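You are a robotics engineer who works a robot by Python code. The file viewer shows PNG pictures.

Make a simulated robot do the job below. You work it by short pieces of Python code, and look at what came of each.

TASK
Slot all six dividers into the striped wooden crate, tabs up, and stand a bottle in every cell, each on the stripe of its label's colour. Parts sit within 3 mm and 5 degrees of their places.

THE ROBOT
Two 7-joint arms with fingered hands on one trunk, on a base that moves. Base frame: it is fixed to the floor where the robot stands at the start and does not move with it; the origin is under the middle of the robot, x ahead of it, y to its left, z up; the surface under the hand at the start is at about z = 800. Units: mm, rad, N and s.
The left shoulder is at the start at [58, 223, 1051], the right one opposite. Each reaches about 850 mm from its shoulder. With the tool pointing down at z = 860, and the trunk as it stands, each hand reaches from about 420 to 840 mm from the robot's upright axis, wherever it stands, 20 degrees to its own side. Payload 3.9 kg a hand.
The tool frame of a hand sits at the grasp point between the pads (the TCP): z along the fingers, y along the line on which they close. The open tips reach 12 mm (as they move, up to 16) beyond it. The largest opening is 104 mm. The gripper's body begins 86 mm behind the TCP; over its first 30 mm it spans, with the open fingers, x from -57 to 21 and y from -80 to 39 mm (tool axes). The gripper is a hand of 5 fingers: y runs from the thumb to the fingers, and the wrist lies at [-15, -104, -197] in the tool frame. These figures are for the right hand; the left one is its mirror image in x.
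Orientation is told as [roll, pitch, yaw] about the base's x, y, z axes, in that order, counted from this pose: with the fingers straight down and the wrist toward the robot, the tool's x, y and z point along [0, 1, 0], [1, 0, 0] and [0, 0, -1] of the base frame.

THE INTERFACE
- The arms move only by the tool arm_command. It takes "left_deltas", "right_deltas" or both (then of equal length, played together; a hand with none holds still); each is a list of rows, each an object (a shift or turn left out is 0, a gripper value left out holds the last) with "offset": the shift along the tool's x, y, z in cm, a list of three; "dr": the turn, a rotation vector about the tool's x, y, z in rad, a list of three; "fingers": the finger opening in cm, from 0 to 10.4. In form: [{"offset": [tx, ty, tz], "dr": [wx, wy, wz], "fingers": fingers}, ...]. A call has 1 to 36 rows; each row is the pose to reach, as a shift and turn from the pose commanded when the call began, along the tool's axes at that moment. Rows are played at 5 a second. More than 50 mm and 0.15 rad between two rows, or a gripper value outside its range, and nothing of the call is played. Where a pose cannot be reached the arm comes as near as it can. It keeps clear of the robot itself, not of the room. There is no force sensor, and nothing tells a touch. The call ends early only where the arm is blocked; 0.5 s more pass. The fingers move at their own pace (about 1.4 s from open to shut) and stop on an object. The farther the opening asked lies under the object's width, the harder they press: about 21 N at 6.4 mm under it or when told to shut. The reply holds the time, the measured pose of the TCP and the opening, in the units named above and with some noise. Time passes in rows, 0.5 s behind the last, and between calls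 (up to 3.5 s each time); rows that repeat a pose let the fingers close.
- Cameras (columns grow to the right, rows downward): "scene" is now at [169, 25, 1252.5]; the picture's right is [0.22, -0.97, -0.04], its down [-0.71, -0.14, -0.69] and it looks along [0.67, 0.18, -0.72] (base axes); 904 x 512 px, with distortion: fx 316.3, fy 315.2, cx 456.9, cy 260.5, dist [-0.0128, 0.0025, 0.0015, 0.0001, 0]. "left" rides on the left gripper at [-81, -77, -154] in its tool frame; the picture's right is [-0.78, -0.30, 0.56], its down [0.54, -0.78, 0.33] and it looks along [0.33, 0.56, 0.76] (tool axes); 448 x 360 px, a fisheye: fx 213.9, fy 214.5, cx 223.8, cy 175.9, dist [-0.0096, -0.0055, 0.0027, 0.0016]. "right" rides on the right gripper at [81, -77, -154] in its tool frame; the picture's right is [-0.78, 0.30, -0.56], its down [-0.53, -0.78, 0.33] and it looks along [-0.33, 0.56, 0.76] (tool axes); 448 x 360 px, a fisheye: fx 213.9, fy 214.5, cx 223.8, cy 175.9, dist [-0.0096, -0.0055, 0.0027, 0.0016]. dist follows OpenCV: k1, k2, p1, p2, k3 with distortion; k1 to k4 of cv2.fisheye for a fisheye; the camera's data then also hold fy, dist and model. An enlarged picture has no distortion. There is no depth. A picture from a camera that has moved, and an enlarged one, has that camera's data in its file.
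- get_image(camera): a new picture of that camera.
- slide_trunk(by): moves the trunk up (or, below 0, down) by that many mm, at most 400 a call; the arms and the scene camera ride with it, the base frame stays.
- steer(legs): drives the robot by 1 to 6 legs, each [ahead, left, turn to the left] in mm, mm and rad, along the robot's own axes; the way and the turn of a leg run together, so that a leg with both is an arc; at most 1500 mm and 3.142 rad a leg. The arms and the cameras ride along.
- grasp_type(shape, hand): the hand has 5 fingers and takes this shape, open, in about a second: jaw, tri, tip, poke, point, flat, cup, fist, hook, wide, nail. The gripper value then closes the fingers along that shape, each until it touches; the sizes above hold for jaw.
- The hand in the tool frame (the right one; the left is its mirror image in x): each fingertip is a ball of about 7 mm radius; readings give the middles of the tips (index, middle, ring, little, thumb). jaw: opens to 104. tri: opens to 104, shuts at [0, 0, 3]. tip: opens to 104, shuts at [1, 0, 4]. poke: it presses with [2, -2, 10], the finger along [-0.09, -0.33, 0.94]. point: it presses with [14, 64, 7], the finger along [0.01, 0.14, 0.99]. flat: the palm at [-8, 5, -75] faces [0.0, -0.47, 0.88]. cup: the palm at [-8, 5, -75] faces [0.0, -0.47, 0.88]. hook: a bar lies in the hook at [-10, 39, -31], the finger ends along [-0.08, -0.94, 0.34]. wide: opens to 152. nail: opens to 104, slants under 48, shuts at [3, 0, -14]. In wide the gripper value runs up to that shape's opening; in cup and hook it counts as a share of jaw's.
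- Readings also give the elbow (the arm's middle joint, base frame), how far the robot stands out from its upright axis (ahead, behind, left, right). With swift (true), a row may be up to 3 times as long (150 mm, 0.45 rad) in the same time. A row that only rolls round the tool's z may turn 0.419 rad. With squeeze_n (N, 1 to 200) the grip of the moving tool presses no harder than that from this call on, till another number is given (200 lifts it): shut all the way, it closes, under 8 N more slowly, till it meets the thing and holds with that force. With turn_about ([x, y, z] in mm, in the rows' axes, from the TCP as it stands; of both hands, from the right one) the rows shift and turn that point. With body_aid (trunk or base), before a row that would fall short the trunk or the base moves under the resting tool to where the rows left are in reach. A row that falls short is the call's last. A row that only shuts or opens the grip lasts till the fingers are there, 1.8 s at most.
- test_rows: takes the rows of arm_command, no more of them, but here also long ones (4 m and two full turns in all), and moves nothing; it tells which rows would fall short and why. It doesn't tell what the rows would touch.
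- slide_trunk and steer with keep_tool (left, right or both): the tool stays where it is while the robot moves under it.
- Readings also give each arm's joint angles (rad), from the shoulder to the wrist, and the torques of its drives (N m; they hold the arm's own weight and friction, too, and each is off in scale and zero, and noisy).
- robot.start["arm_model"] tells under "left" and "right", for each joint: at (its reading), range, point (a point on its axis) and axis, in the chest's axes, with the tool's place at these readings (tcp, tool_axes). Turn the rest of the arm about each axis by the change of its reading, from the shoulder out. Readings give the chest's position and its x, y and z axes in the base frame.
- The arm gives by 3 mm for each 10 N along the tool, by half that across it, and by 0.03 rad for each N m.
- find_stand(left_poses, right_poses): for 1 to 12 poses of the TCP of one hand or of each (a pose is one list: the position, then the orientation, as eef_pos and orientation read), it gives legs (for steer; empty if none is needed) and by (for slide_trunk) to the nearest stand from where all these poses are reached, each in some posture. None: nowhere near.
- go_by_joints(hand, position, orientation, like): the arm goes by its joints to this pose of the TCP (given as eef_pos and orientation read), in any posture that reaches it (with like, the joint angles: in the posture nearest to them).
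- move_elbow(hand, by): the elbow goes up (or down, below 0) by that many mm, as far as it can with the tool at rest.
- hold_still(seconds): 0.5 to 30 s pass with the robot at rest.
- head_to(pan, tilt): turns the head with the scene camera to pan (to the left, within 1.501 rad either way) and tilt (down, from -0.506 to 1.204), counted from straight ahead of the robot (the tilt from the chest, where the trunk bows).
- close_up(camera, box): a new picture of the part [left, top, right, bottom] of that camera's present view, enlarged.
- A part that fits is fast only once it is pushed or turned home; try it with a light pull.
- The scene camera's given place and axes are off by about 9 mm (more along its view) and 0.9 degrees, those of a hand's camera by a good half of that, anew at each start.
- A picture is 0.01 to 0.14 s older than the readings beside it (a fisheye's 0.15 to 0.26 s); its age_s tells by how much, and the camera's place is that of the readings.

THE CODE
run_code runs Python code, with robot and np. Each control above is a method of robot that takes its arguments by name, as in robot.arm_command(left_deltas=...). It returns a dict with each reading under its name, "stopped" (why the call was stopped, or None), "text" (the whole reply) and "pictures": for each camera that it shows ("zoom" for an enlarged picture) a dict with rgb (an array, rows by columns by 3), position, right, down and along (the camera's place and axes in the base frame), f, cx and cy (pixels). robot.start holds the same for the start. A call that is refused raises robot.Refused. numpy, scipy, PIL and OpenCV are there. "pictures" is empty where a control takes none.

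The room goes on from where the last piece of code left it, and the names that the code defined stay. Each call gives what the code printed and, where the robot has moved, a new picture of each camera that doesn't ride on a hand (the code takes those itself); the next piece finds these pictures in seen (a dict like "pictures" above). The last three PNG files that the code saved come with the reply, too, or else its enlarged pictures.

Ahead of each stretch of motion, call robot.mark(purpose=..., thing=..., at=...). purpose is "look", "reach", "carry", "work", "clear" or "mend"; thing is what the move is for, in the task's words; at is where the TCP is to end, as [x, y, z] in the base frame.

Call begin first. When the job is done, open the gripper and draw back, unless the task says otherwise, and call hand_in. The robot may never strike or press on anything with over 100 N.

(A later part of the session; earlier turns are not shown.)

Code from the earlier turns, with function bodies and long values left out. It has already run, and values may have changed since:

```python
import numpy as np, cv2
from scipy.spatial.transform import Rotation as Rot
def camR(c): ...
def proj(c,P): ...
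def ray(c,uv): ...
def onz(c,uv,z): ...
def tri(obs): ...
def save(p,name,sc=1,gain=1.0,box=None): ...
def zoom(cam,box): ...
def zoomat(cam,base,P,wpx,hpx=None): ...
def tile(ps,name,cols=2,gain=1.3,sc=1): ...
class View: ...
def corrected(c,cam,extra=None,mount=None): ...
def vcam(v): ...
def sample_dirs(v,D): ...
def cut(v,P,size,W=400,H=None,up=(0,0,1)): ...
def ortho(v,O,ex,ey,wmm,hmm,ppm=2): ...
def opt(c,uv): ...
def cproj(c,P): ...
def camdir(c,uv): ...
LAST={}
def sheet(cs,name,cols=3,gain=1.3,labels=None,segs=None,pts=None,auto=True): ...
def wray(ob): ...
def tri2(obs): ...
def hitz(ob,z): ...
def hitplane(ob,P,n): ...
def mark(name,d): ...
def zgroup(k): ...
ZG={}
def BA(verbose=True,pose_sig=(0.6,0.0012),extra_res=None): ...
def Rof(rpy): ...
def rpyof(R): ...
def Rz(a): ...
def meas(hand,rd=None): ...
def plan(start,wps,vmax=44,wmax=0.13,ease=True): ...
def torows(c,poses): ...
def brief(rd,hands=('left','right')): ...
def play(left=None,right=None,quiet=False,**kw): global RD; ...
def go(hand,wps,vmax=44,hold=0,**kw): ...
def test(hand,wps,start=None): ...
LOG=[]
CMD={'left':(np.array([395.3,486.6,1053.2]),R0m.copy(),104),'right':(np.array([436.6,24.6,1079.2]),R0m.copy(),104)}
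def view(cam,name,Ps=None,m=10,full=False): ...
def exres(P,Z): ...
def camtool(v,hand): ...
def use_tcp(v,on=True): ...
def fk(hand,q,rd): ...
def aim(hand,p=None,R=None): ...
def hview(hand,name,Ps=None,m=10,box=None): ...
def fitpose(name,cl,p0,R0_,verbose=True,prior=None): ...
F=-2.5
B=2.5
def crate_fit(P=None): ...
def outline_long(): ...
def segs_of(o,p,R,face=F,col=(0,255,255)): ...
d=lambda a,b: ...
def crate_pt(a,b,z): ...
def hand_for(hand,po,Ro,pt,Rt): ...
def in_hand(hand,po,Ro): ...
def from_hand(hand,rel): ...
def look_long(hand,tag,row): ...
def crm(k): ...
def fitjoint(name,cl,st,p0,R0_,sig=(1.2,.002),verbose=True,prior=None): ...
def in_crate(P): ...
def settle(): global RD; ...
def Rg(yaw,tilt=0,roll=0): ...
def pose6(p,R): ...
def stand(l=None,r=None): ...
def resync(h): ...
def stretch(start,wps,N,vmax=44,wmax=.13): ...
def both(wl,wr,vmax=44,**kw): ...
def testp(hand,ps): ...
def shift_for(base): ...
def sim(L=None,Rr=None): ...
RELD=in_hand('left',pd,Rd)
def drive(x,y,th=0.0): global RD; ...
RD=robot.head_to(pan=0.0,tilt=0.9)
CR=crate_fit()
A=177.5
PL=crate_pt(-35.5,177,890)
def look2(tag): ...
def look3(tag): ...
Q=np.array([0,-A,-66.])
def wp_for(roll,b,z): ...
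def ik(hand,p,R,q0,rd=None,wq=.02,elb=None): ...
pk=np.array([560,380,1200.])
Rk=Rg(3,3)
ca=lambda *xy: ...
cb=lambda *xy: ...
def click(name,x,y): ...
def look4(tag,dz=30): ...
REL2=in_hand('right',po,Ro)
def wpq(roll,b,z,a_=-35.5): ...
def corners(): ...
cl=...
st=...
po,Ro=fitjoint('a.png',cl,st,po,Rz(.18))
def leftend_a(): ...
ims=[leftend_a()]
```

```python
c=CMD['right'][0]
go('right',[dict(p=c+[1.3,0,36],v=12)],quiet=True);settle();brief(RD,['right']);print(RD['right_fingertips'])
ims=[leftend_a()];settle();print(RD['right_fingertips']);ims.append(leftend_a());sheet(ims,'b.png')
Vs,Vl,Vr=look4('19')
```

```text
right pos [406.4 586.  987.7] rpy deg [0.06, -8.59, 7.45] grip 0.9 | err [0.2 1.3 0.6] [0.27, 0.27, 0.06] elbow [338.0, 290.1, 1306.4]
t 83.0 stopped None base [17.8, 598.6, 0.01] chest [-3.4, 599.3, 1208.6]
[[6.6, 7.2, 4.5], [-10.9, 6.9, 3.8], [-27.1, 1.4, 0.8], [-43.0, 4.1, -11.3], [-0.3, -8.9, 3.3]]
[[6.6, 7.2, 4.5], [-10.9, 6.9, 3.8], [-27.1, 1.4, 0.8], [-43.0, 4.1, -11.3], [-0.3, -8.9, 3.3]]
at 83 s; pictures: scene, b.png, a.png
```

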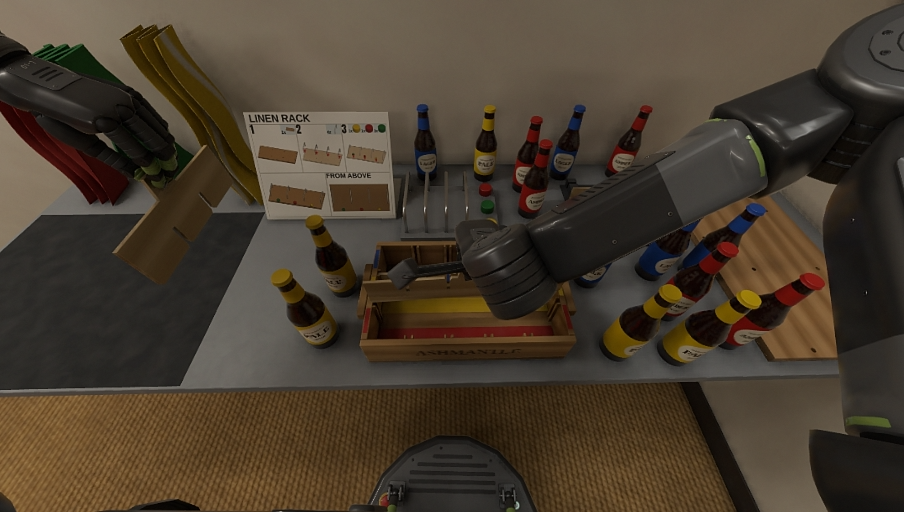

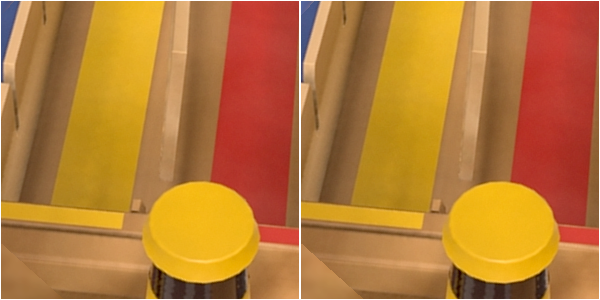

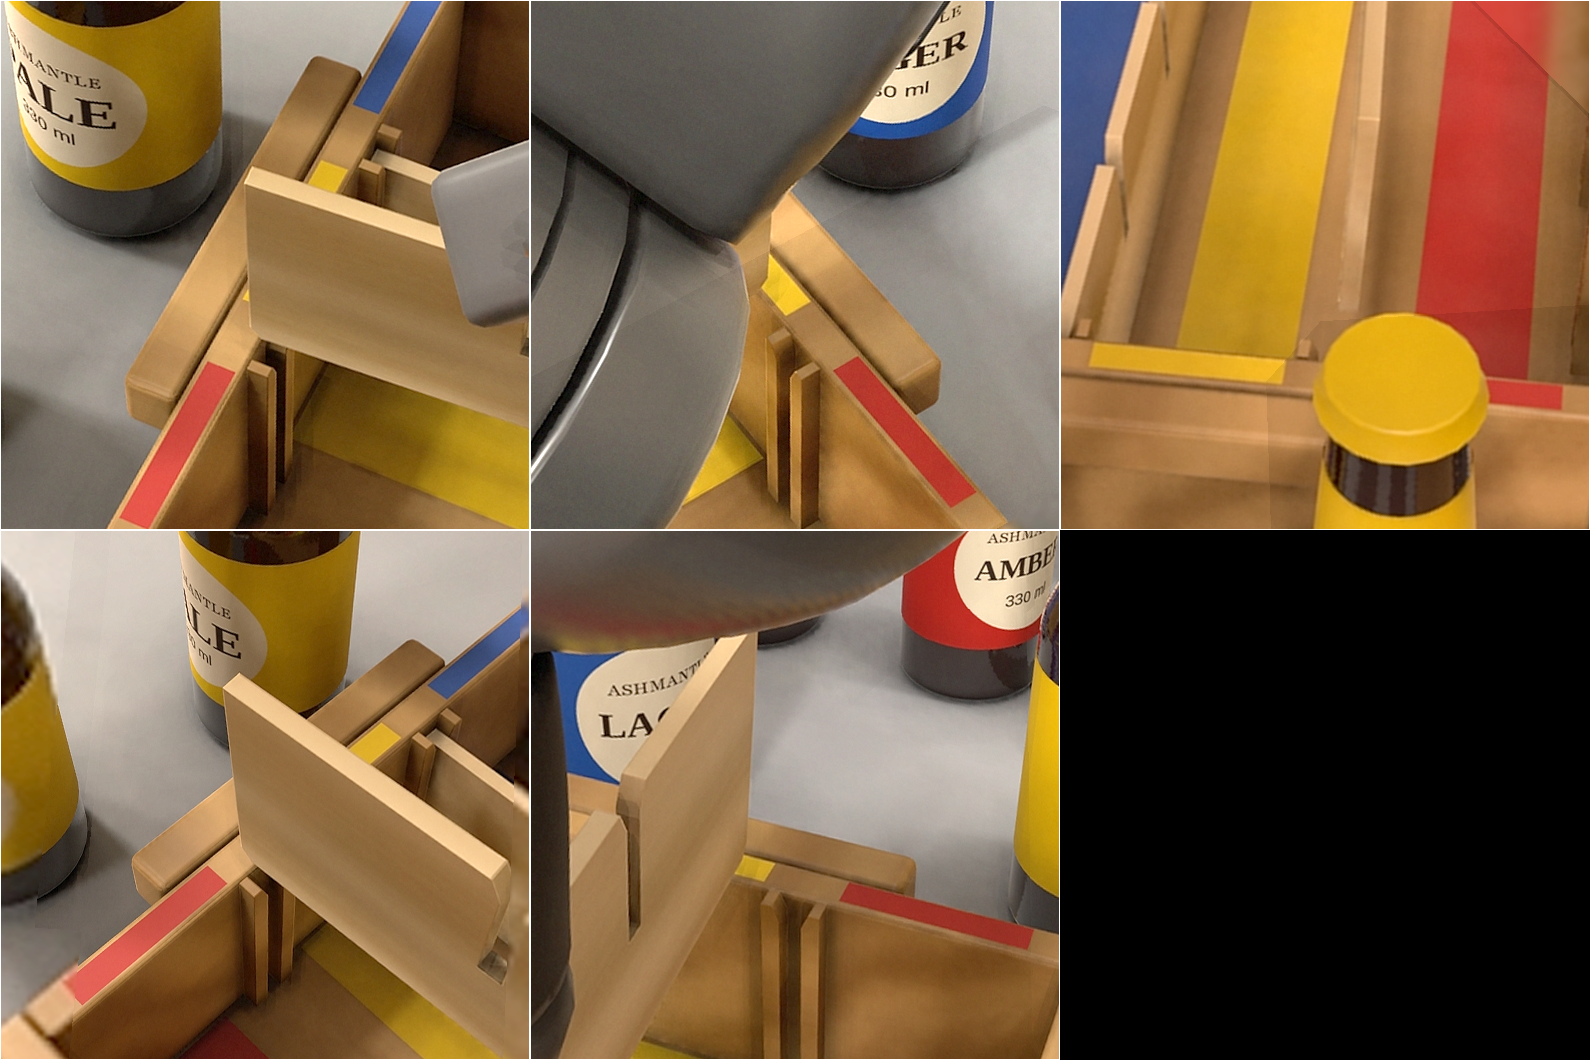

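```python
cl=[((F,A,0),[(244,181),(1379,119),(223,685)]),((B,A,0),[(251,167),(1359,119),(239,673)]),((F,A,-66),[(250,326),(240,846)]),((F,A-3,-70),[(259,339),(1359,309),(251,861)]),((B,A-3,-70),[(1338,309)]),
((F,-A,-66),[(769,278),(748,844)]),((F,112.5,0),[(490,878)]),((F,-112.5,0),[(641,779)]),((B,-112.5,0),[(620,775)])]
st=[('Lb_fo',[(353,106),(429,684)]),('Lb_fi',[(378,114),(445,700)]),('Lr_bo',[(210,361),(210,866)]),('Lr_bi',[(235,372),(227,882)]),('Lr_fi',[(148,527),(1563,386),(83,1005)]),('Lr_fo',[(120,516),(1561,410)]),
('Rr_bi',[(833,370),(839,899)]),('Rr_bo',[(857,357),(847,883)]),('Rr_fi',[(949,508),(1028,949)]),('Rr_fo',[(976,493),(1034,931)]),('Ly_bi',[(1094,343),(401,737)]),('Ly_bo',[(1088,366),(382,722)]),('Ly_fi',[(1286,361)]),('Ly_fo',[(1283,385)]),('Ry_fi',[(786,315),(765,882)]),('Ry_fo',[(811,302),(775,865)])]
po,Ro=fitjoint('a.png',cl,st,po+[0,0,36],Rz(.1))
print([in_crate(po+Ro@np.array(m)) for m in [(0,A,-70),(0,-A,-70),(0,A,0),(0,-A,0)]])
REL2=in_hand('right',po,Ro)
Q=np.array([0,A,-66.])
ps=plan(CMD['right'],[dict(**wpq(-2,176.3,9),v=4)],wmax=.025)
play(right=ps,quiet=True);settle();brief(RD,['right']);print(corners(),RD['right_fingertips'])
po,Ro=from_hand('right',REL2)
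Vs,Vl,Vr=look4('20')
sheet(LAST['a.png'][0],'a.png',pts=[po+Ro@np.array(m) for m in [(F,A,0),(F,-112.5,0),(F,A,-66),(F,-A,-66)]])
```

```text
fit p [406.8 582.6 968. ] rpy [0.52, -3.33, 6.37] sd [0.2 0.2 0.2] [0.07, 0.16, 0.05]
 res obj [0.2, 0.1, 0.3, 0.6, 0.6, 0.3, 0.3, 0.1, 0.4, 0.7, 0.3, 0.4, 0.8, 0.5, 0.1, 0.7, 0.2] static [0.3, 0.8, 0.2, 0.4, 0.4, 0.4, 0.3, 0.2, 0.5, 0.1, 0.3, 0.3, 0.1, 0.1, 0.6, 0.3, 0.2, 0.6, 0.4, 0.0, 0.1, 0.1, 0.1, 0.1, 0.3, 0.1, 0.4, 0.2, 0.2, 0.2, 0.2]
 views [('S19', [0.2, -0.2, -0.0], [0.02, -0.06, -0.0]), ('L19', [-0.3, 0.6, -0.6], [-0.08, 0.04, 0.02]), ('R19', [-0.5, 0.5, 0.6], [0.04, -0.01, 0.04])]
[array([-40.8, 178. ,  15.2]), array([ -19.7, -176.3,   12. ]), array([-44.8, 177.2,  85.1]), array([ -23.7, -177.2,   81.8])]
right pos [405.9 586.  984.4] rpy deg [-2.81, -5.44, 4.18] grip 0.9 | err [-0.3 -0.8 -0.2] [-0.09, -0.0, -0.12] elbow [337.4, 304.2, 1311.0]
t 85.4 stopped None base [17.8, 598.5, 0.01] chest [-3.4, 599.5, 1208.6]
[array([-35.2, 173.6,   7. ]), array([ -36.2, -181.1,   21.8])] [[6.6, 7.2, 4.5], [-10.9, 6.9, 3.8], [-27.1, 1.4, 0.8], [-43.0, 4.1, -11.3], [-0.3, -8.9, 3.3]]
at 85 s; pictures: scene, a.png
```

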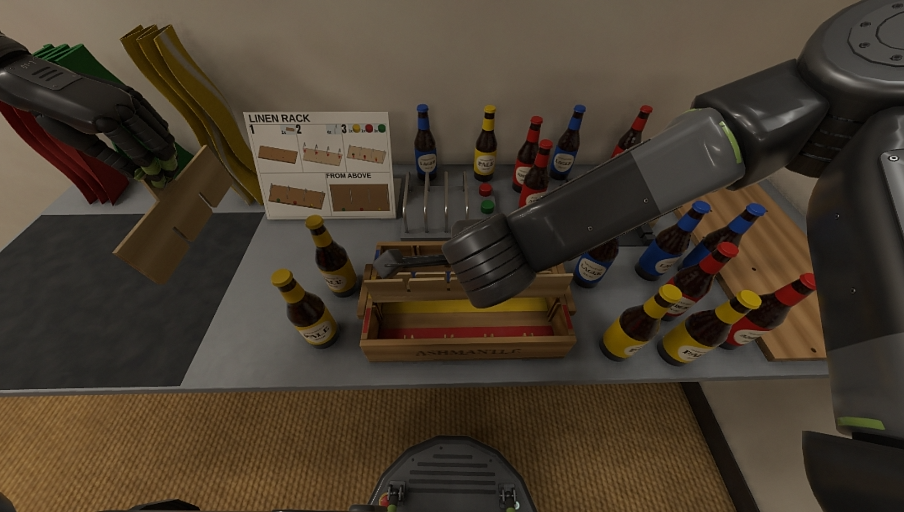

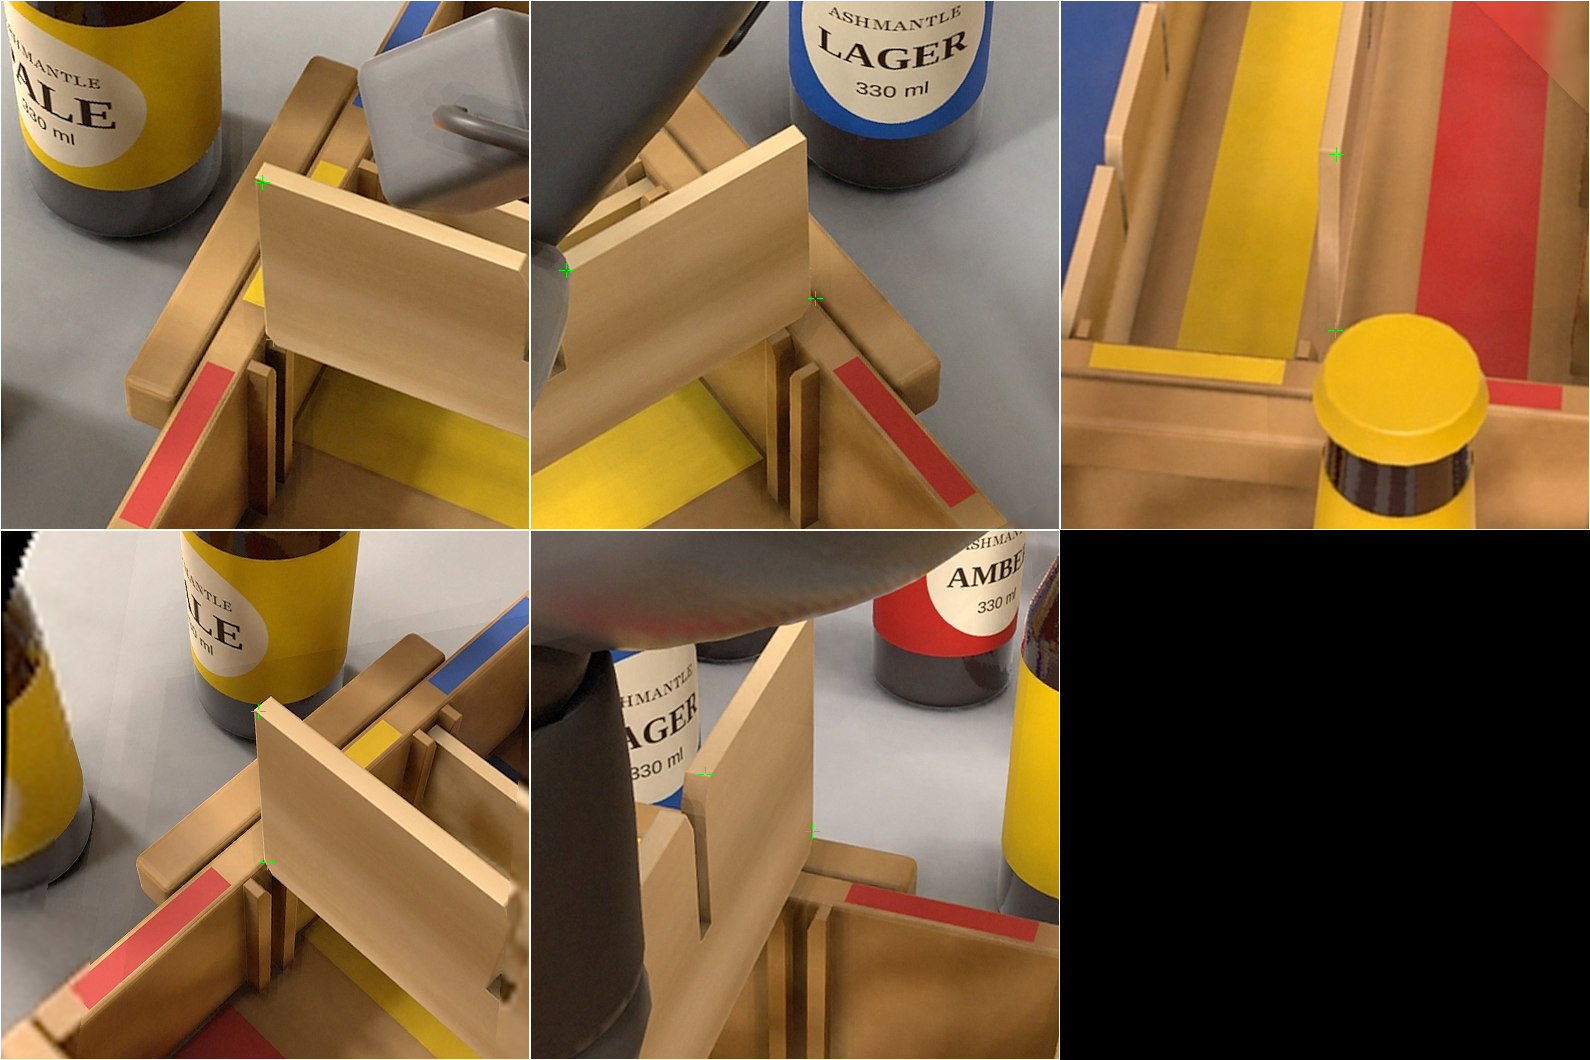

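```python
cl=[((F,A,0),[(255,177),(1339,150),(254,710)]),((B,A,0),[(263,162),(1319,150),(271,696)]),((F,A,-66),[(266,333),(265,864)]),((F,A-3,-70),[(275,346),(275,879)]),
((F,-A,0),[(806,139)]),((B,-A,0),[(794,124)]),((F,-A,-66),[(811,298),(814,834)]),((F,-A+3,-70),[(803,314)]),((F,112.5,0),[(519,272),(506,909)]),((F,-112.5,0),[(706,775)]),((B,-112.5,0),[(685,771)])]
st=[('Lb_fo',[(429,679)]),('Lb_fi',[(445,694)]),('Lr_bo',[(210,361),(213,867)]),('Lr_bi',[(235,372),(231,883)]),('Lr_fi',[(148,527),(1563,386),(88,1009)]),('Lr_fo',[(120,516),(1561,410)]),
('Rr_bi',[(833,370),(845,901)]),('Rr_bo',[(857,357),(851,884)]),('Rr_fi',[(949,508),(1034,941)]),('Rr_fo',[(976,493),(1039,923)]),('Ly_bi',[(1094,343),(401,733)]),('Ly_bo',[(1088,366),(383,718),(324,160)]),('Ly_fi',[(1286,361)]),('Ly_fo',[(1283,385),(242,298)])]
po,Ro=fitjoint('a.png',cl,st,po,Ro)
REL2=in_hand('right',po,Ro);print(corners())
cc=corners()
if abs(cc[0][0]+35.5)<2 and abs(cc[1][0]+35.5)<3:
    go('right',[dict(**wpq(-2.2,176.3,3),v=3),dict(**wpq(-2.2,176.6,-3),v=3),dict(**wpq(-2,177.7,-6),v=3),dict(**wpq(-1,177.7,-13),v=3),dict(**wpq(0,177.5,-19),v=3)],quiet=True);settle();brief(RD,['right']);print(corners(),RD['right_fingertips'])
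    po,Ro=from_hand('right',REL2)
    Vs,Vl,Vr=look4('21',15)
    sheet(LAST['a.png'][0],'a.png',pts=[po+Ro@np.array(m) for m in [(F,A,0),(F,-112.5,0)]])
```

```text
fit p [404.9 583.3 965.8] rpy [-2.11, -0.59, 2.98] sd [0.2 0.2 0.2] [0.07, 0.17, 0.05]
 res obj [0.4, 0.3, 0.2, 0.5, 0.3, 0.3, 0.4, 0.5, 0.8, 0.9, 0.5, 0.4, 0.9, 0.3, 0.8, 0.3, 0.6, 0.7, 0.3] static [0.7, 0.4, 0.6, 0.4, 0.5, 0.1, 0.4, 0.2, 0.0, 0.2, 0.1, 0.1, 0.6, 0.3, 0.1, 0.7, 0.3, 0.1, 0.1, 0.2, 0.3, 0.0, 0.2, 0.6, 0.1, 0.3, 0.3]
 views [('S20', [-0.0, -0.5, 0.4], [-0.03, -0.04, -0.03]), ('L20', [0.1, 0.6, -0.4], [-0.07, -0.0, 0.04]), ('R20', [-1.1, -1.5, -0.4], [0.06, 0.03, 0.01])]
[array([-35.4, 175.7,   8.8]), array([ -35.6, -179.1,   21.9])]
right pos [407.1 585.4 952. ] rpy deg [-0.8, -4.58, 3.95] grip 1.8 | err [-0.  -0.   1.6] [-0.24, 0.31, -0.2] elbow [348.3, 304.0, 1284.9]
t 88.7 stopped None base [17.8, 598.6, 0.01] chest [-3.4, 599.5, 1208.6]
[array([-35.4, 178. , -17.6]), array([ -35.9, -177. ,  -16.8])] [[6.6, 7.2, 4.5], [-10.6, 7.3, 3.8], [-27.1, 1.4, 0.8], [-43.0, 4.1, -11.3], [-0.3, -8.9, 3.3]]
at 89 s; pictures: scene, a.png
```

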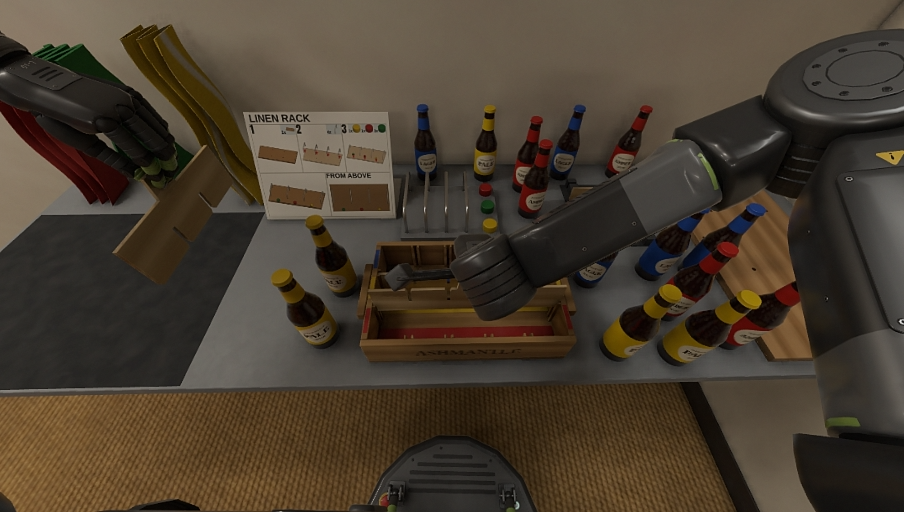

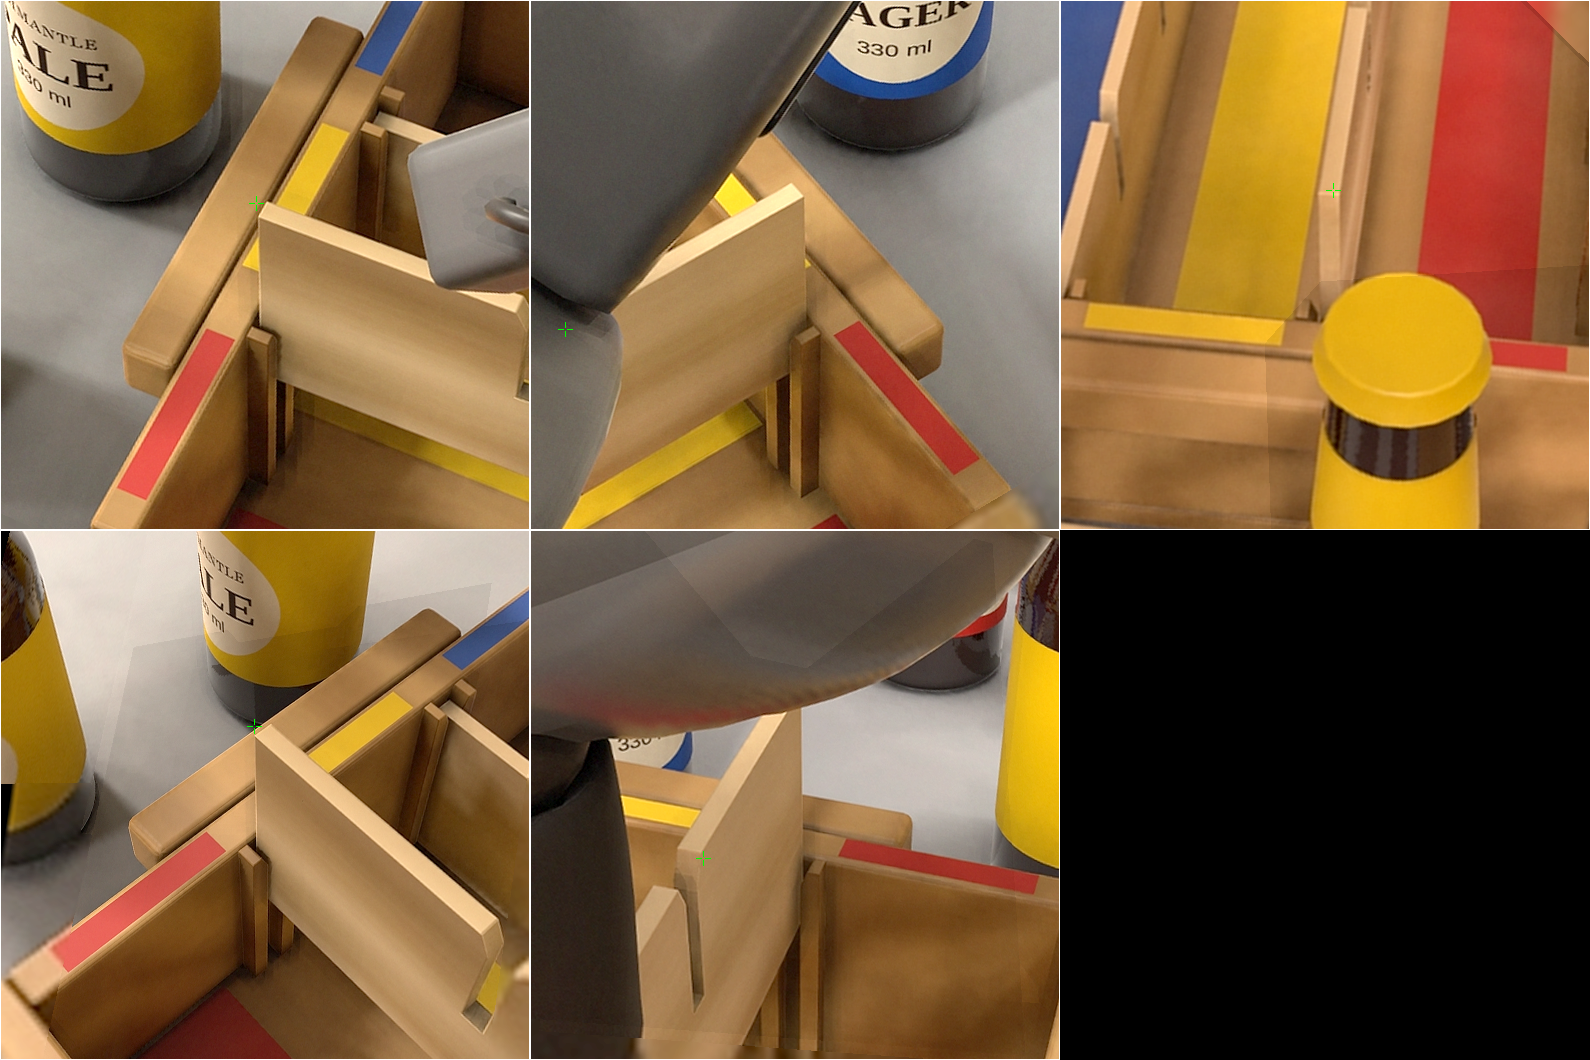

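```python
c=CMD['right'][0];Rc=Rot.from_rotvec(Rz(CR[2])[:,0]*np.radians(.6)).as_matrix()@CMD['right'][1]
go('right',[dict(p=c+[0,-.6,-12],R=Rc,v=7),dict(p=c+[0,-.6,-47],v=10),dict(p=c+[0,-.6,-57],v=4)],quiet=True); settle(); brief(RD,['right']); print(RD['right_fingertips'])
po,Ro=from_hand('right',REL2);print([in_crate(po+Ro@np.array(m)) for m in [(0,A,0),(0,-A,0)]])
Vs,Vl,Vr=look4('22',-25)
sheet(LAST['a.png'][0],'a.png',pts=[crate_pt(-38,s,ZG['rim']-5) for s in (A,-A,112.5,-112.5)])
```

```text
right pos [407.2 586.2 896.8] rpy deg [-0.06, -4.98, 3.95] grip 1.3 | err [0.1 1.4 3.4] [-0.07, -0.07, -0.14] elbow [358.2, 310.1, 1245.1]
t 91.4 stopped None base [17.8, 598.5, 0.01] chest [-4.7, 598.9, 1209.7]
[[6.6, 7.2, 4.5], [-11.0, 6.5, 4.8], [-27.1, 1.4, 0.8], [-43.0, 4.1, -11.3], [-0.3, -8.1, 2.3]]
[array([-35. , 179.2,  -4.5]), array([ -35.1, -175.8,   -8.3])]
at 91 s; pictures: scene, a.png
```

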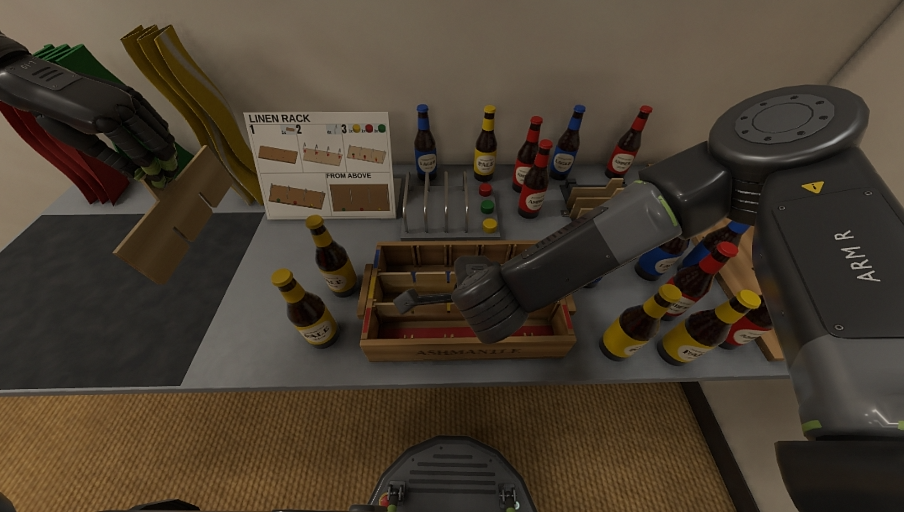

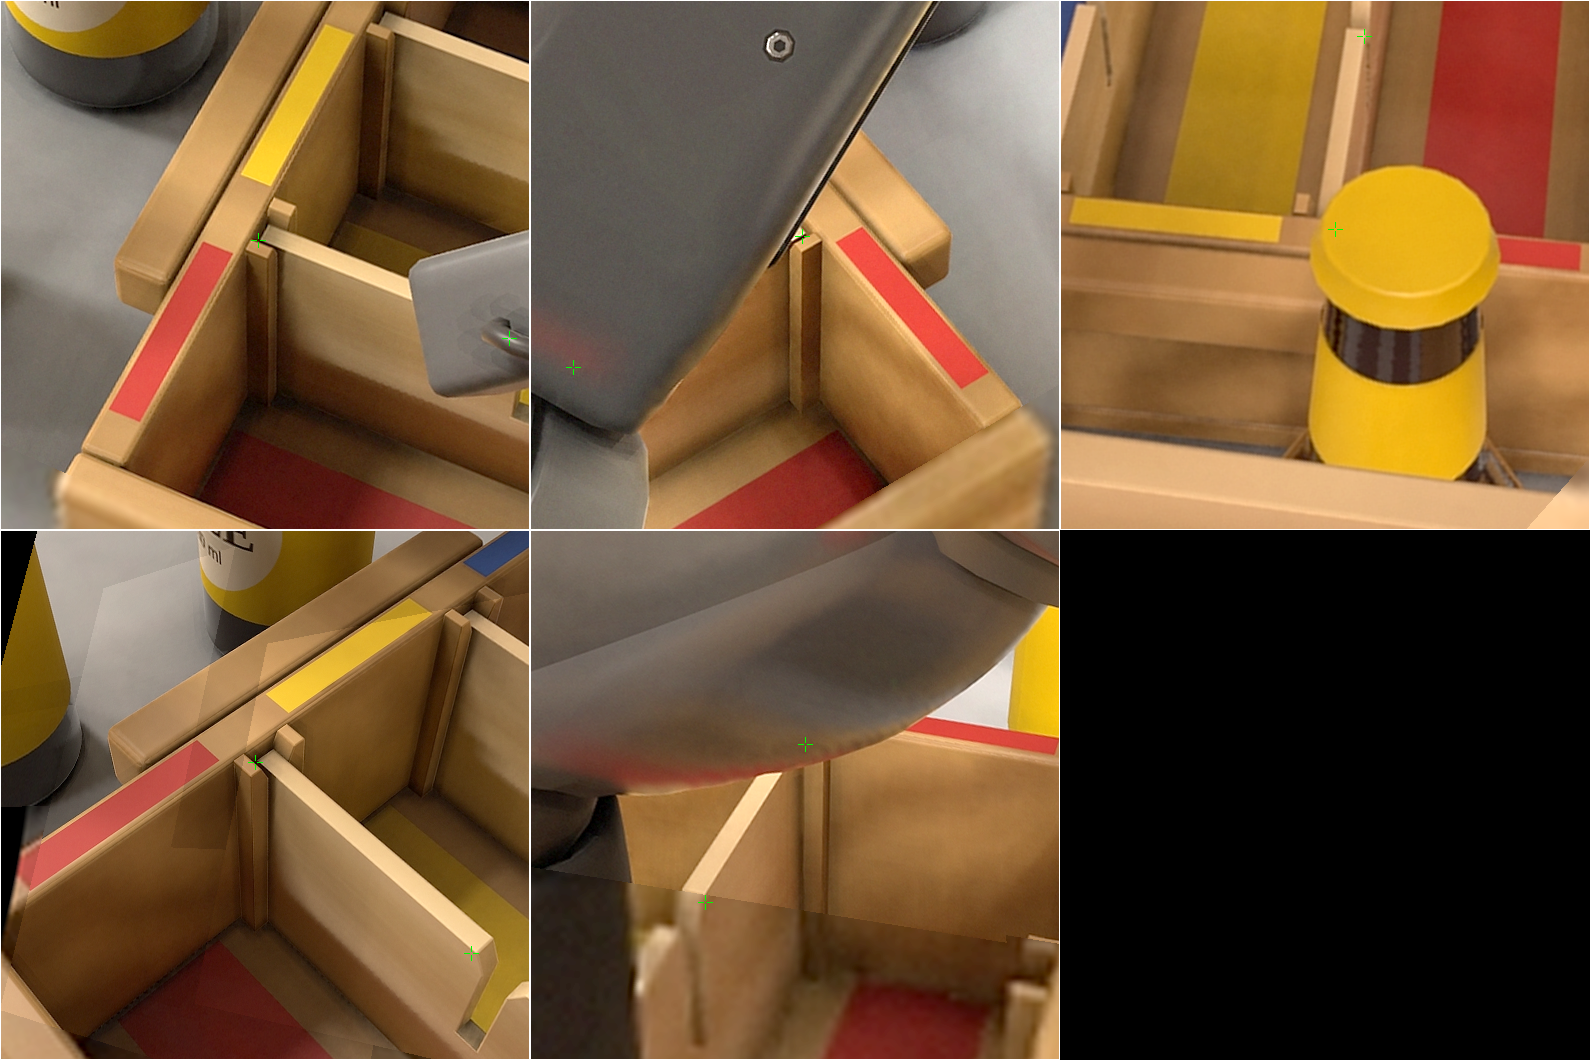

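```python
robot.mark(purpose='clear',thing='second long divider',at=[470,500,1150])
def release(hand,f=22,relax=2.5,up=35):
    c=CMD[hand][0];Rc=CMD[hand][1]
    play(**{hand:[(c+[0,0,relax],Rc,CMD[hand][2]),(c+[0,0,relax],Rc,f),(c+[0,0,relax],Rc,f)]},quiet=True)
    print('open',RD[hand+'_grip_width'],RD[hand+'_fingertips'])
    return RD[hand+'_grip_width']>f-4
if release('right'):
    c=CMD['right'][0]
    go('right',[dict(p=c+[0,0,70],v=24,r=30),dict(p=[470,470,1150],R=Rg(3,4))],vmax=42)
    print(RD['right_joint angles'])
    for q0 in ([1.4,.8,-1.2,1.4,1.2,-1.4,.8],[1.9,.4,-1.6,1.7,1.4,-1.6,1.5]):
        q,e,pts=ik('right',pk,Rk,q0);print(q.round(2).tolist(),e.round(1),pts[3])
        qs=np.array(RD['right_joint angles'])
        print(np.array([fk('right',qs+(q-qs)*t,RD)[0] for t in np.linspace(0,1,7)]).round(0).tolist())
```

```text
open 21.0 [[6.0, 18.3, 5.6], [-11.0, 18.5, 3.7], [-27.1, 17.7, 1.5], [-43.0, 20.3, -12.1], [0.7, -18.8, 2.0]]
right pos [ 468.3  470.7 1151.1] rpy deg [0.0, -4.35, 2.92] grip 21.0 | err [-1.7  0.7  1.1] [0.02, -0.35, -0.08] elbow [237.5, 168.7, 1369.5]
t 95.7 stopped None base [17.8, 598.6, 0.01] chest [-3.9, 599.5, 1209.4]
[2.288, 0.74, -1.93, 2.103, -1.775, 1.23, -1.778]
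[1.69, 0.79, -1.12, 1.69, 1.19, -1.6, 0.76] 0.0 [ 278.8  155.5 1242.1]
[[468.0, 470.0, 1151.0], [416.0, 613.0, 1212.0], [430.0, 659.0, 1365.0], [523.0, 587.0, 1470.0], [622.0, 470.0, 1440.0], [639.0, 395.0, 1313.0], [560.0, 380.0, 1200.0]]
[1.97, 0.84, -1.52, 1.69, 1.36, -1.39, 0.82] 0.0 [ 253.9  144.9 1297. ]
[[468.0, 470.0, 1151.0], [419.0, 596.0, 1199.0], [441.0, 644.0, 1333.0], [534.0, 586.0, 1429.0], [624.0, 478.0, 1408.0], [637.0, 399.0, 1300.0], [560.0, 380.0, 1200.0]]
at 96 s; pictures: scene
```

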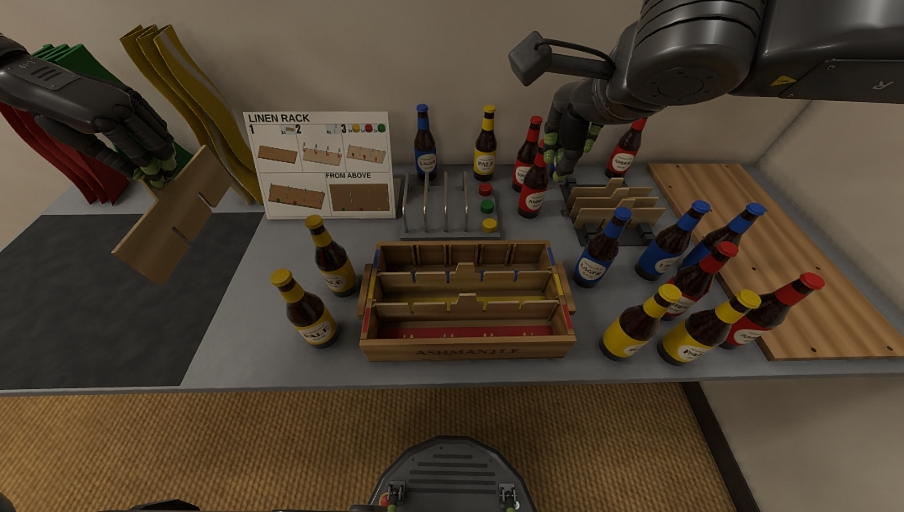

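```python
robot.mark(purpose='reach',thing='second short divider',at=[687,197,894])
pk=np.array([588,340,1160.]);Rk=Rg(3,3)
q,e,pts=ik('right',pk,Rk,[1.9,.8,-1.4,1.6,1.3,-1.4,.8]);print(q.round(2).tolist(),pts[3])
try:
    RD=robot.go_by_joints(hand='right',position=pk.tolist(),orientation=[float(x) for x in rpyof(Rk)],like=[float(x) for x in q])
    CMD['right']=(pk,Rk,CMD['right'][2]);brief(RD);print(RD['right_joint angles'],RD['left_fingertips'])
except robot.Refused as ex: print('refused',ex)
```

```text
[1.81, 0.89, -1.44, 1.62, 1.28, -1.33, 0.7] [ 253.   133.2 1260.4]
left pos [ 416.7  995.7 1149.8] rpy deg [-0.06, -6.36, -91.39] grip 0.8 | err [-0.8 -1.   1.7] [0.11, -0.0, -0.0] elbow [164.1, 1119.8, 1199.3]
right pos [ 587.8  340.  1158.8] rpy deg [0.06, -3.09, 3.04] grip 21.0 | err [-0.2  0.  -1.2] [0.06, -0.09, 0.04] elbow [254.5, 135.1, 1252.6]
t 100.2 stopped None base [17.8, 598.6, 0.01] chest [-4.7, 597.7, 1209.1]
[1.777, 0.894, -1.386, 1.623, 1.264, -1.351, 0.693] [[-1.1, 8.4, 4.0], [10.6, 8.2, 3.2], [27.3, 3.4, -0.4], [42.1, 5.5, -12.1], [1.8, -6.2, 2.4]]
at 100 s; pictures: scene
```

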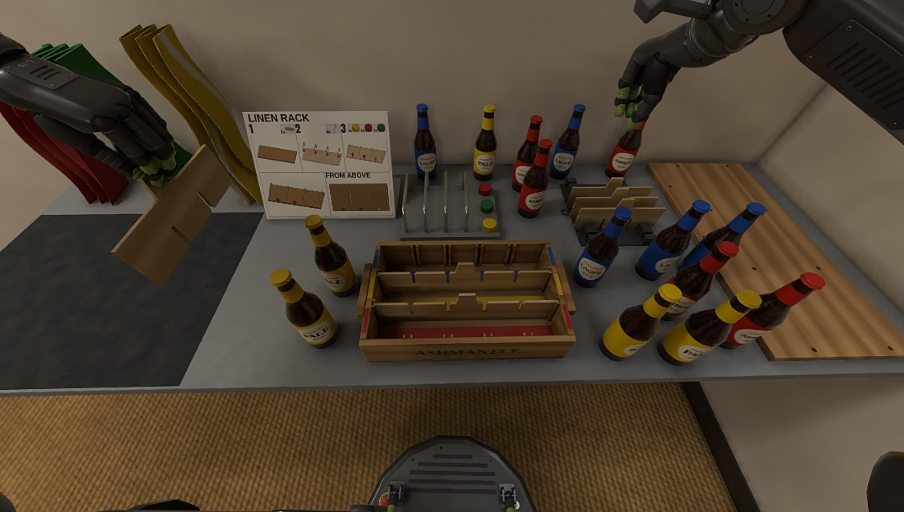

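```python
AS=106.5
def Rshort(hand): return Rz(CR[2]+(-np.pi/2 if hand=='left' else np.pi/2))
def outline_short():
    o=[(-AS,0),(-AS,-66),(-AS+3,-70)]
    for s in(-35.5,35.5): o+=[(s-6,-70),(s-3,-66),(s-3,-35),(s+3,-35),(s+3,-66),(s+6,-70)]
    return o+[(AS-3,-70),(AS,-66),(AS,0),(20,0),(15,30),(-15,30),(-20,0)]
SLOT=-35.5;HAND='left';RELS=RELD
robot.mark(purpose='carry',thing='first short divider',at=crate_pt(0,SLOT,899).round(1).tolist())
pd,Rd=from_hand('left',RELS)
ph,Rh=hand_for('left',pd,Rd,crate_pt(0,SLOT,ZG['rim']+88),Rshort('left'));print(ph,np.degrees(rpyof(Rh)))
wp=[dict(p=[435,720,1140],R=Rh,r=80),dict(p=ph+[0,0,50],r=40),dict(p=ph,v=20)]
ps=plan(CMD['left'],wp,40);testp('left',ps+[(ph+[0,0,-45],Rh,0),(ph+[0,0,-92],Rh,0)])
play(left=ps,squeeze_n=9,quiet=True);settle();brief(RD,['left']);print(RD['left_fingertips'],RD['left_joint angles'])
def looks(tag,dz=30,other=False,pts=None):
    PF=crate_pt(-107,SLOT,886);PB=crate_pt(107,SLOT,886)
    Vs=view('scene','S'+tag,[[PF+[0,-50,-20],PF+[0,50,90],PB+[0,-50,-30],PB+[0,50,90]],[crm('Lr_fo'),crm('Lb_bo')],[crm('Rr_fo'),crm('Rb_bo')]],8)
    Vh=hview(HAND,HAND[0].upper()+tag,[[PF+[0,-50,-20],PF+[0,50,90]],[PB+[0,-50,-20],PB+[0,50,90]]],10)
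    cs=[cut(Vs,PF+[0,0,dz],120,530),cut(Vs,PB+[0,0,dz],130,530),cut(Vh,PF+[0,0,dz],120,530),cut(Vh,PB+[0,0,dz],130,530),cut(Vs,crate_pt(0,184,885),230,530),cut(Vs,crate_pt(0,-184,885),230,530)]
    sheet(cs,'a.png',pts=pts)
    return Vs,Vh
Vs,Vh=looks('23')
```

```text
[440.2 548.8 992.7] [ -1.3  -3.  -92.9]
left 18 every row is in reach
left pos [438.7 548.2 993.4] rpy deg [-1.38, -3.09, -92.99] grip 0.0 | err [-1.5 -0.6  0.7] [-0.14, 0.05, -0.11] elbow [331.6, 927.3, 1128.8]
t 105.0 stopped None base [17.8, 598.5, 0.01] chest [-3.7, 596.4, 1211.6]
[[-5.9, 8.9, 4.0], [11.1, 7.8, 4.2], [27.3, 3.4, -0.4], [41.6, 6.0, -11.4], [0.3, -7.1, 2.9]] [1.3, 0.389, -1.262, 1.641, 1.641, -1.157, -0.476]
at 105 s; pictures: scene, a.png
```

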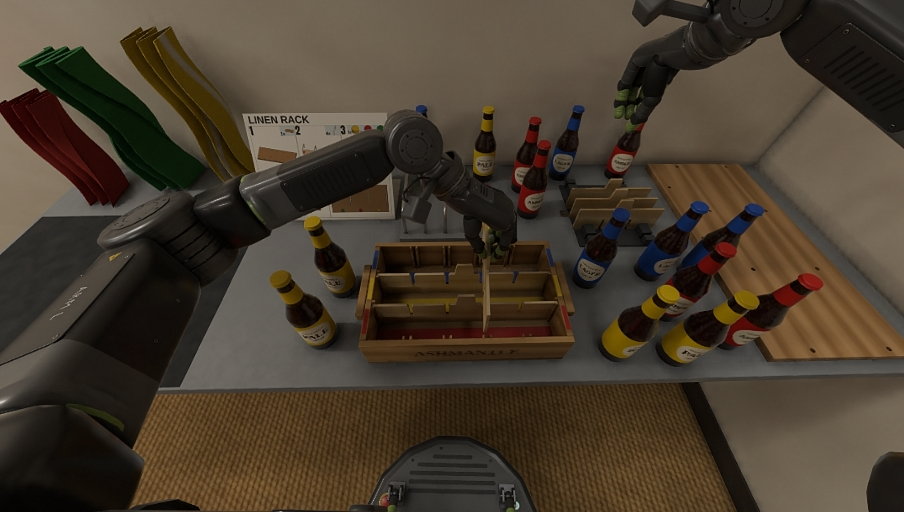

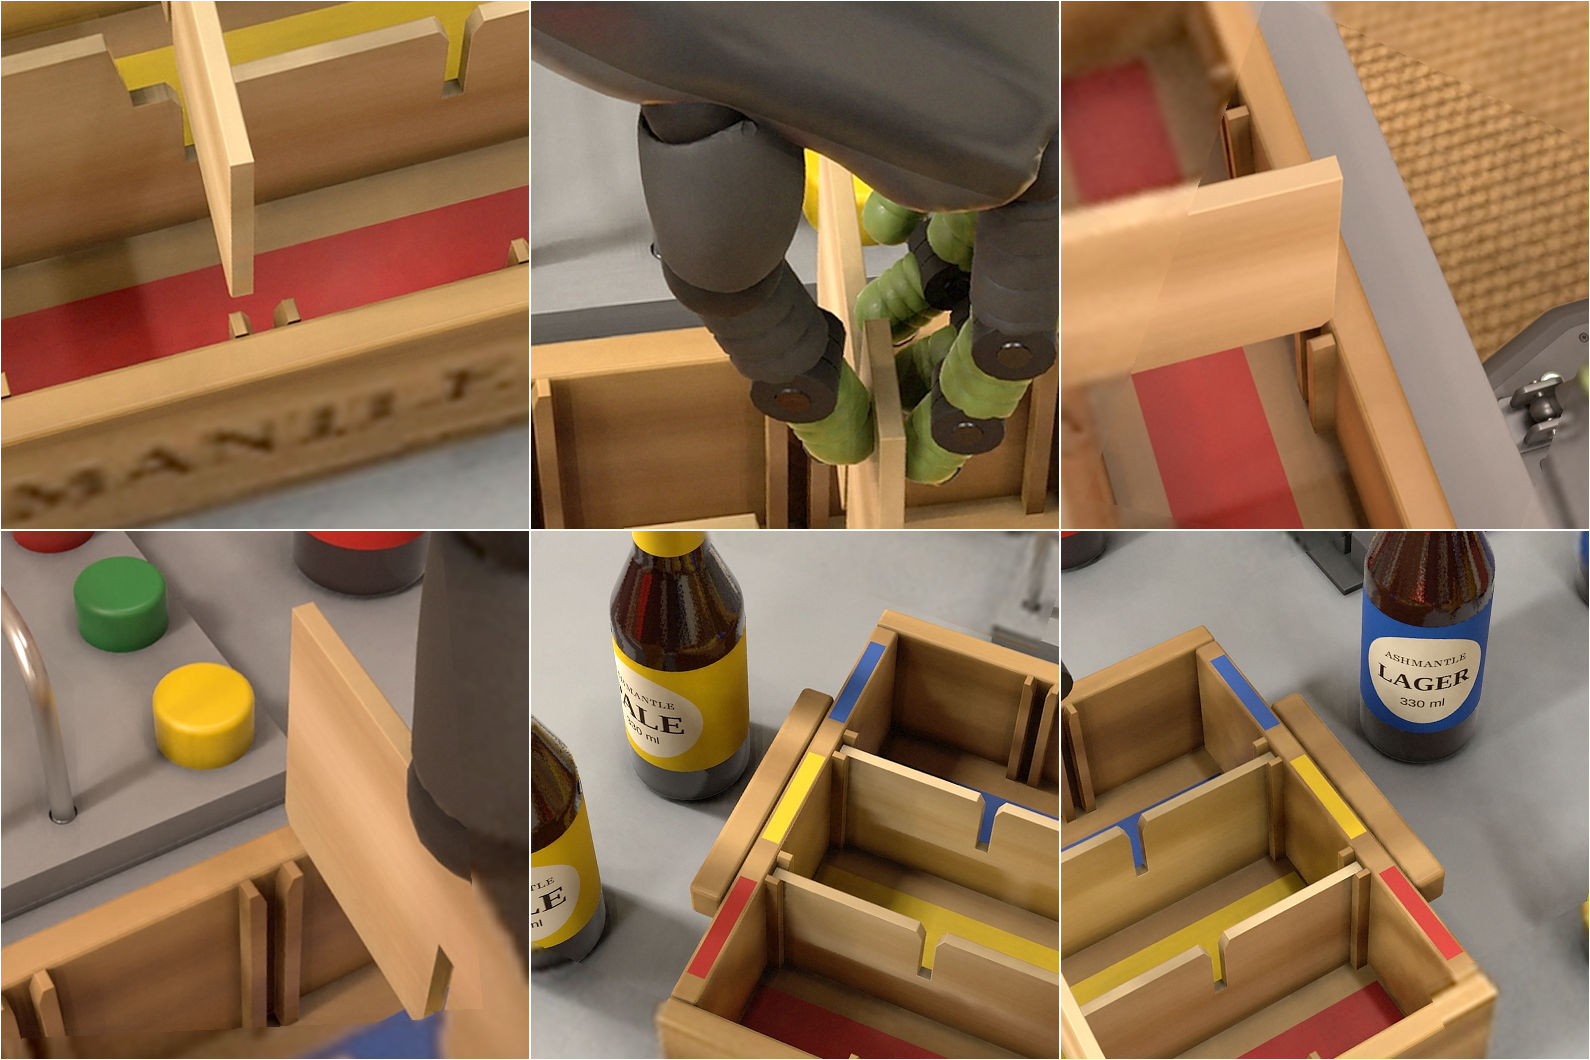

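```python
RIMST=[('Lb_bo',[(870,641)]),('Lb_bi',[(886,645)]),('Lb_fi',[(845,723)]),('Lb_fo',[(829,719)]),('Ly_bo',[(809,752)]),('Ly_bi',[(827,757)]),('Ly_fi',[(780,845)]),('Ly_fo',[(762,839)]),('Lr_bo',[(739,876)]),('Lr_bi',[(758,882)]),('Lr_fi',[(705,979)]),('Lr_fo',[(687,972)]),
('Rb_bi',[(1210,660)]),('Rb_bo',[(1225,654)]),('Rb_fi',[(1264,730)]),('Rb_fo',[(1280,723)]),('Ry_bi',[(1289,761)]),('Ry_bo',[(1305,754)]),('Ry_fi',[(1350,839)]),('Ry_fo',[(1367,831)]),('Rr_bi',[(1378,873)]),('Rr_bo',[(1395,865)]),('Rr_fi',[(1447,961)]),('Rr_fo',[(1464,953)])]
E=np.array([hitz(click('a.png',*l[0]),ZG['rim'])-crm(k) for k,l in RIMST]);print('crate shift L',E[:12].mean(0),'R',E[12:].mean(0))
cl=[((F,-AS,0),[(232,166),(1343,176)]),((B,-AS,0),[(254,162),(1335,155)]),((F,-AS+3,-70),[(231,297),(1322,327)]),((B,-AS+3,-70),[(252,293)]),((F,-15,30),[(882,438)]),((B,-15,30),[(905,437)]),((F,15,30),[(864,321)]),((B,15,30),[(887,320)]),
((F,-AS,-66),[(1334,318)]),((F,AS,0),[(292,607)]),((B,AS,0),[(313,603)]),((F,AS,-66),[(286,803)]),((F,38.5,-35),[(440,943)]),((F,32.5,-35),[(453,963)])]
pd,Rd=from_hand('left',RELS)
pd,Rd=fitjoint('a.png',cl,RIMST,pd,Rd)
for nm,xy in [('sF +o',(229,315)),('sF +i',(241,312)),('sF -i',(281,302)),('sF -o',(293,298)),('hF +o',(1313,345)),('hF +i',(1310,335)),('hB +wo',(237,886)),('hB +i',(257,896)),('hB +o',(246,901)),('hB -o',(303,877)),('hB -i',(291,882)),('hB -wo',(293,862))]:
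    print(nm,in_crate(hitz(click('a.png',*xy),ZG['rim']-.5)))
print(in_crate(tri2([click('a.png',229,315),click('a.png',1313,345)])[0]))
def scorners(pd,Rd): return [in_crate(pd+Rd@np.array(m)) for m in [(0,-AS,-66),(0,AS,-66),(0,-AS,0),(0,AS,0)]]
print(scorners(pd,Rd))
```

```text
crate shift L [-0.7 -0.7  0. ] R [-0.5 -0.4  0. ]
fit p [439.5 548.1 974. ] rpy [0.71, -0.06, -90.78] sd [0.5 0.3 0.7] [0.17, 0.2, 0.14]
 res obj [0.4, 0.3, 0.0, 0.1, 0.3, 0.2, 0.3, 0.5, 0.3, 0.1, 0.5, 0.3, 0.3, 0.8, 1.0, 0.4, 0.6] static [0.6, 0.6, 0.6, 0.4, 0.4, 0.7, 0.9, 0.5, 0.9, 0.2, 0.3, 0.2, 0.1, 0.4, 0.7, 0.2, 0.3, 0.3, 0.7, 0.2, 0.2, 0.6, 0.4, 0.6]
 views [('S23', [-0.5, -0.9, 0.0], [-0.04, -0.0, 0.03]), ('L23', [1.1, -1.4, -1.1], [0.01, 0.06, -0.19])]
sF +o [-101.8  -27.4   -0.5]
sF +i [-101.9  -30.4   -0.5]
sF -i [-102.   -40.3   -0.5]
sF -o [-101.7  -43.3   -0.5]
hF +o [-104.4  -29.9   -0.5]
hF +i [-104.5  -32.6   -0.5]
hB +wo [105.  -27.   -0.5]
hB +i [ 99.6 -30.   -0.5]
hB +o [ 99.6 -26.8  -0.5]
hB -o [ 99.2 -43.7  -0.5]
hB -i [ 99.3 -40.1  -0.5]
hB -wo [104.8 -43.9  -0.5]
[-104.   -27.3    4.9]
[array([-108.9,  -29.3,   22.1]), array([103.7, -43.4,  24.8]), array([-109.7,  -29.2,   88.1]), array([102.8, -43.2,  90.8])]
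at 105 s; pictures: none, as the robot has not moved
```

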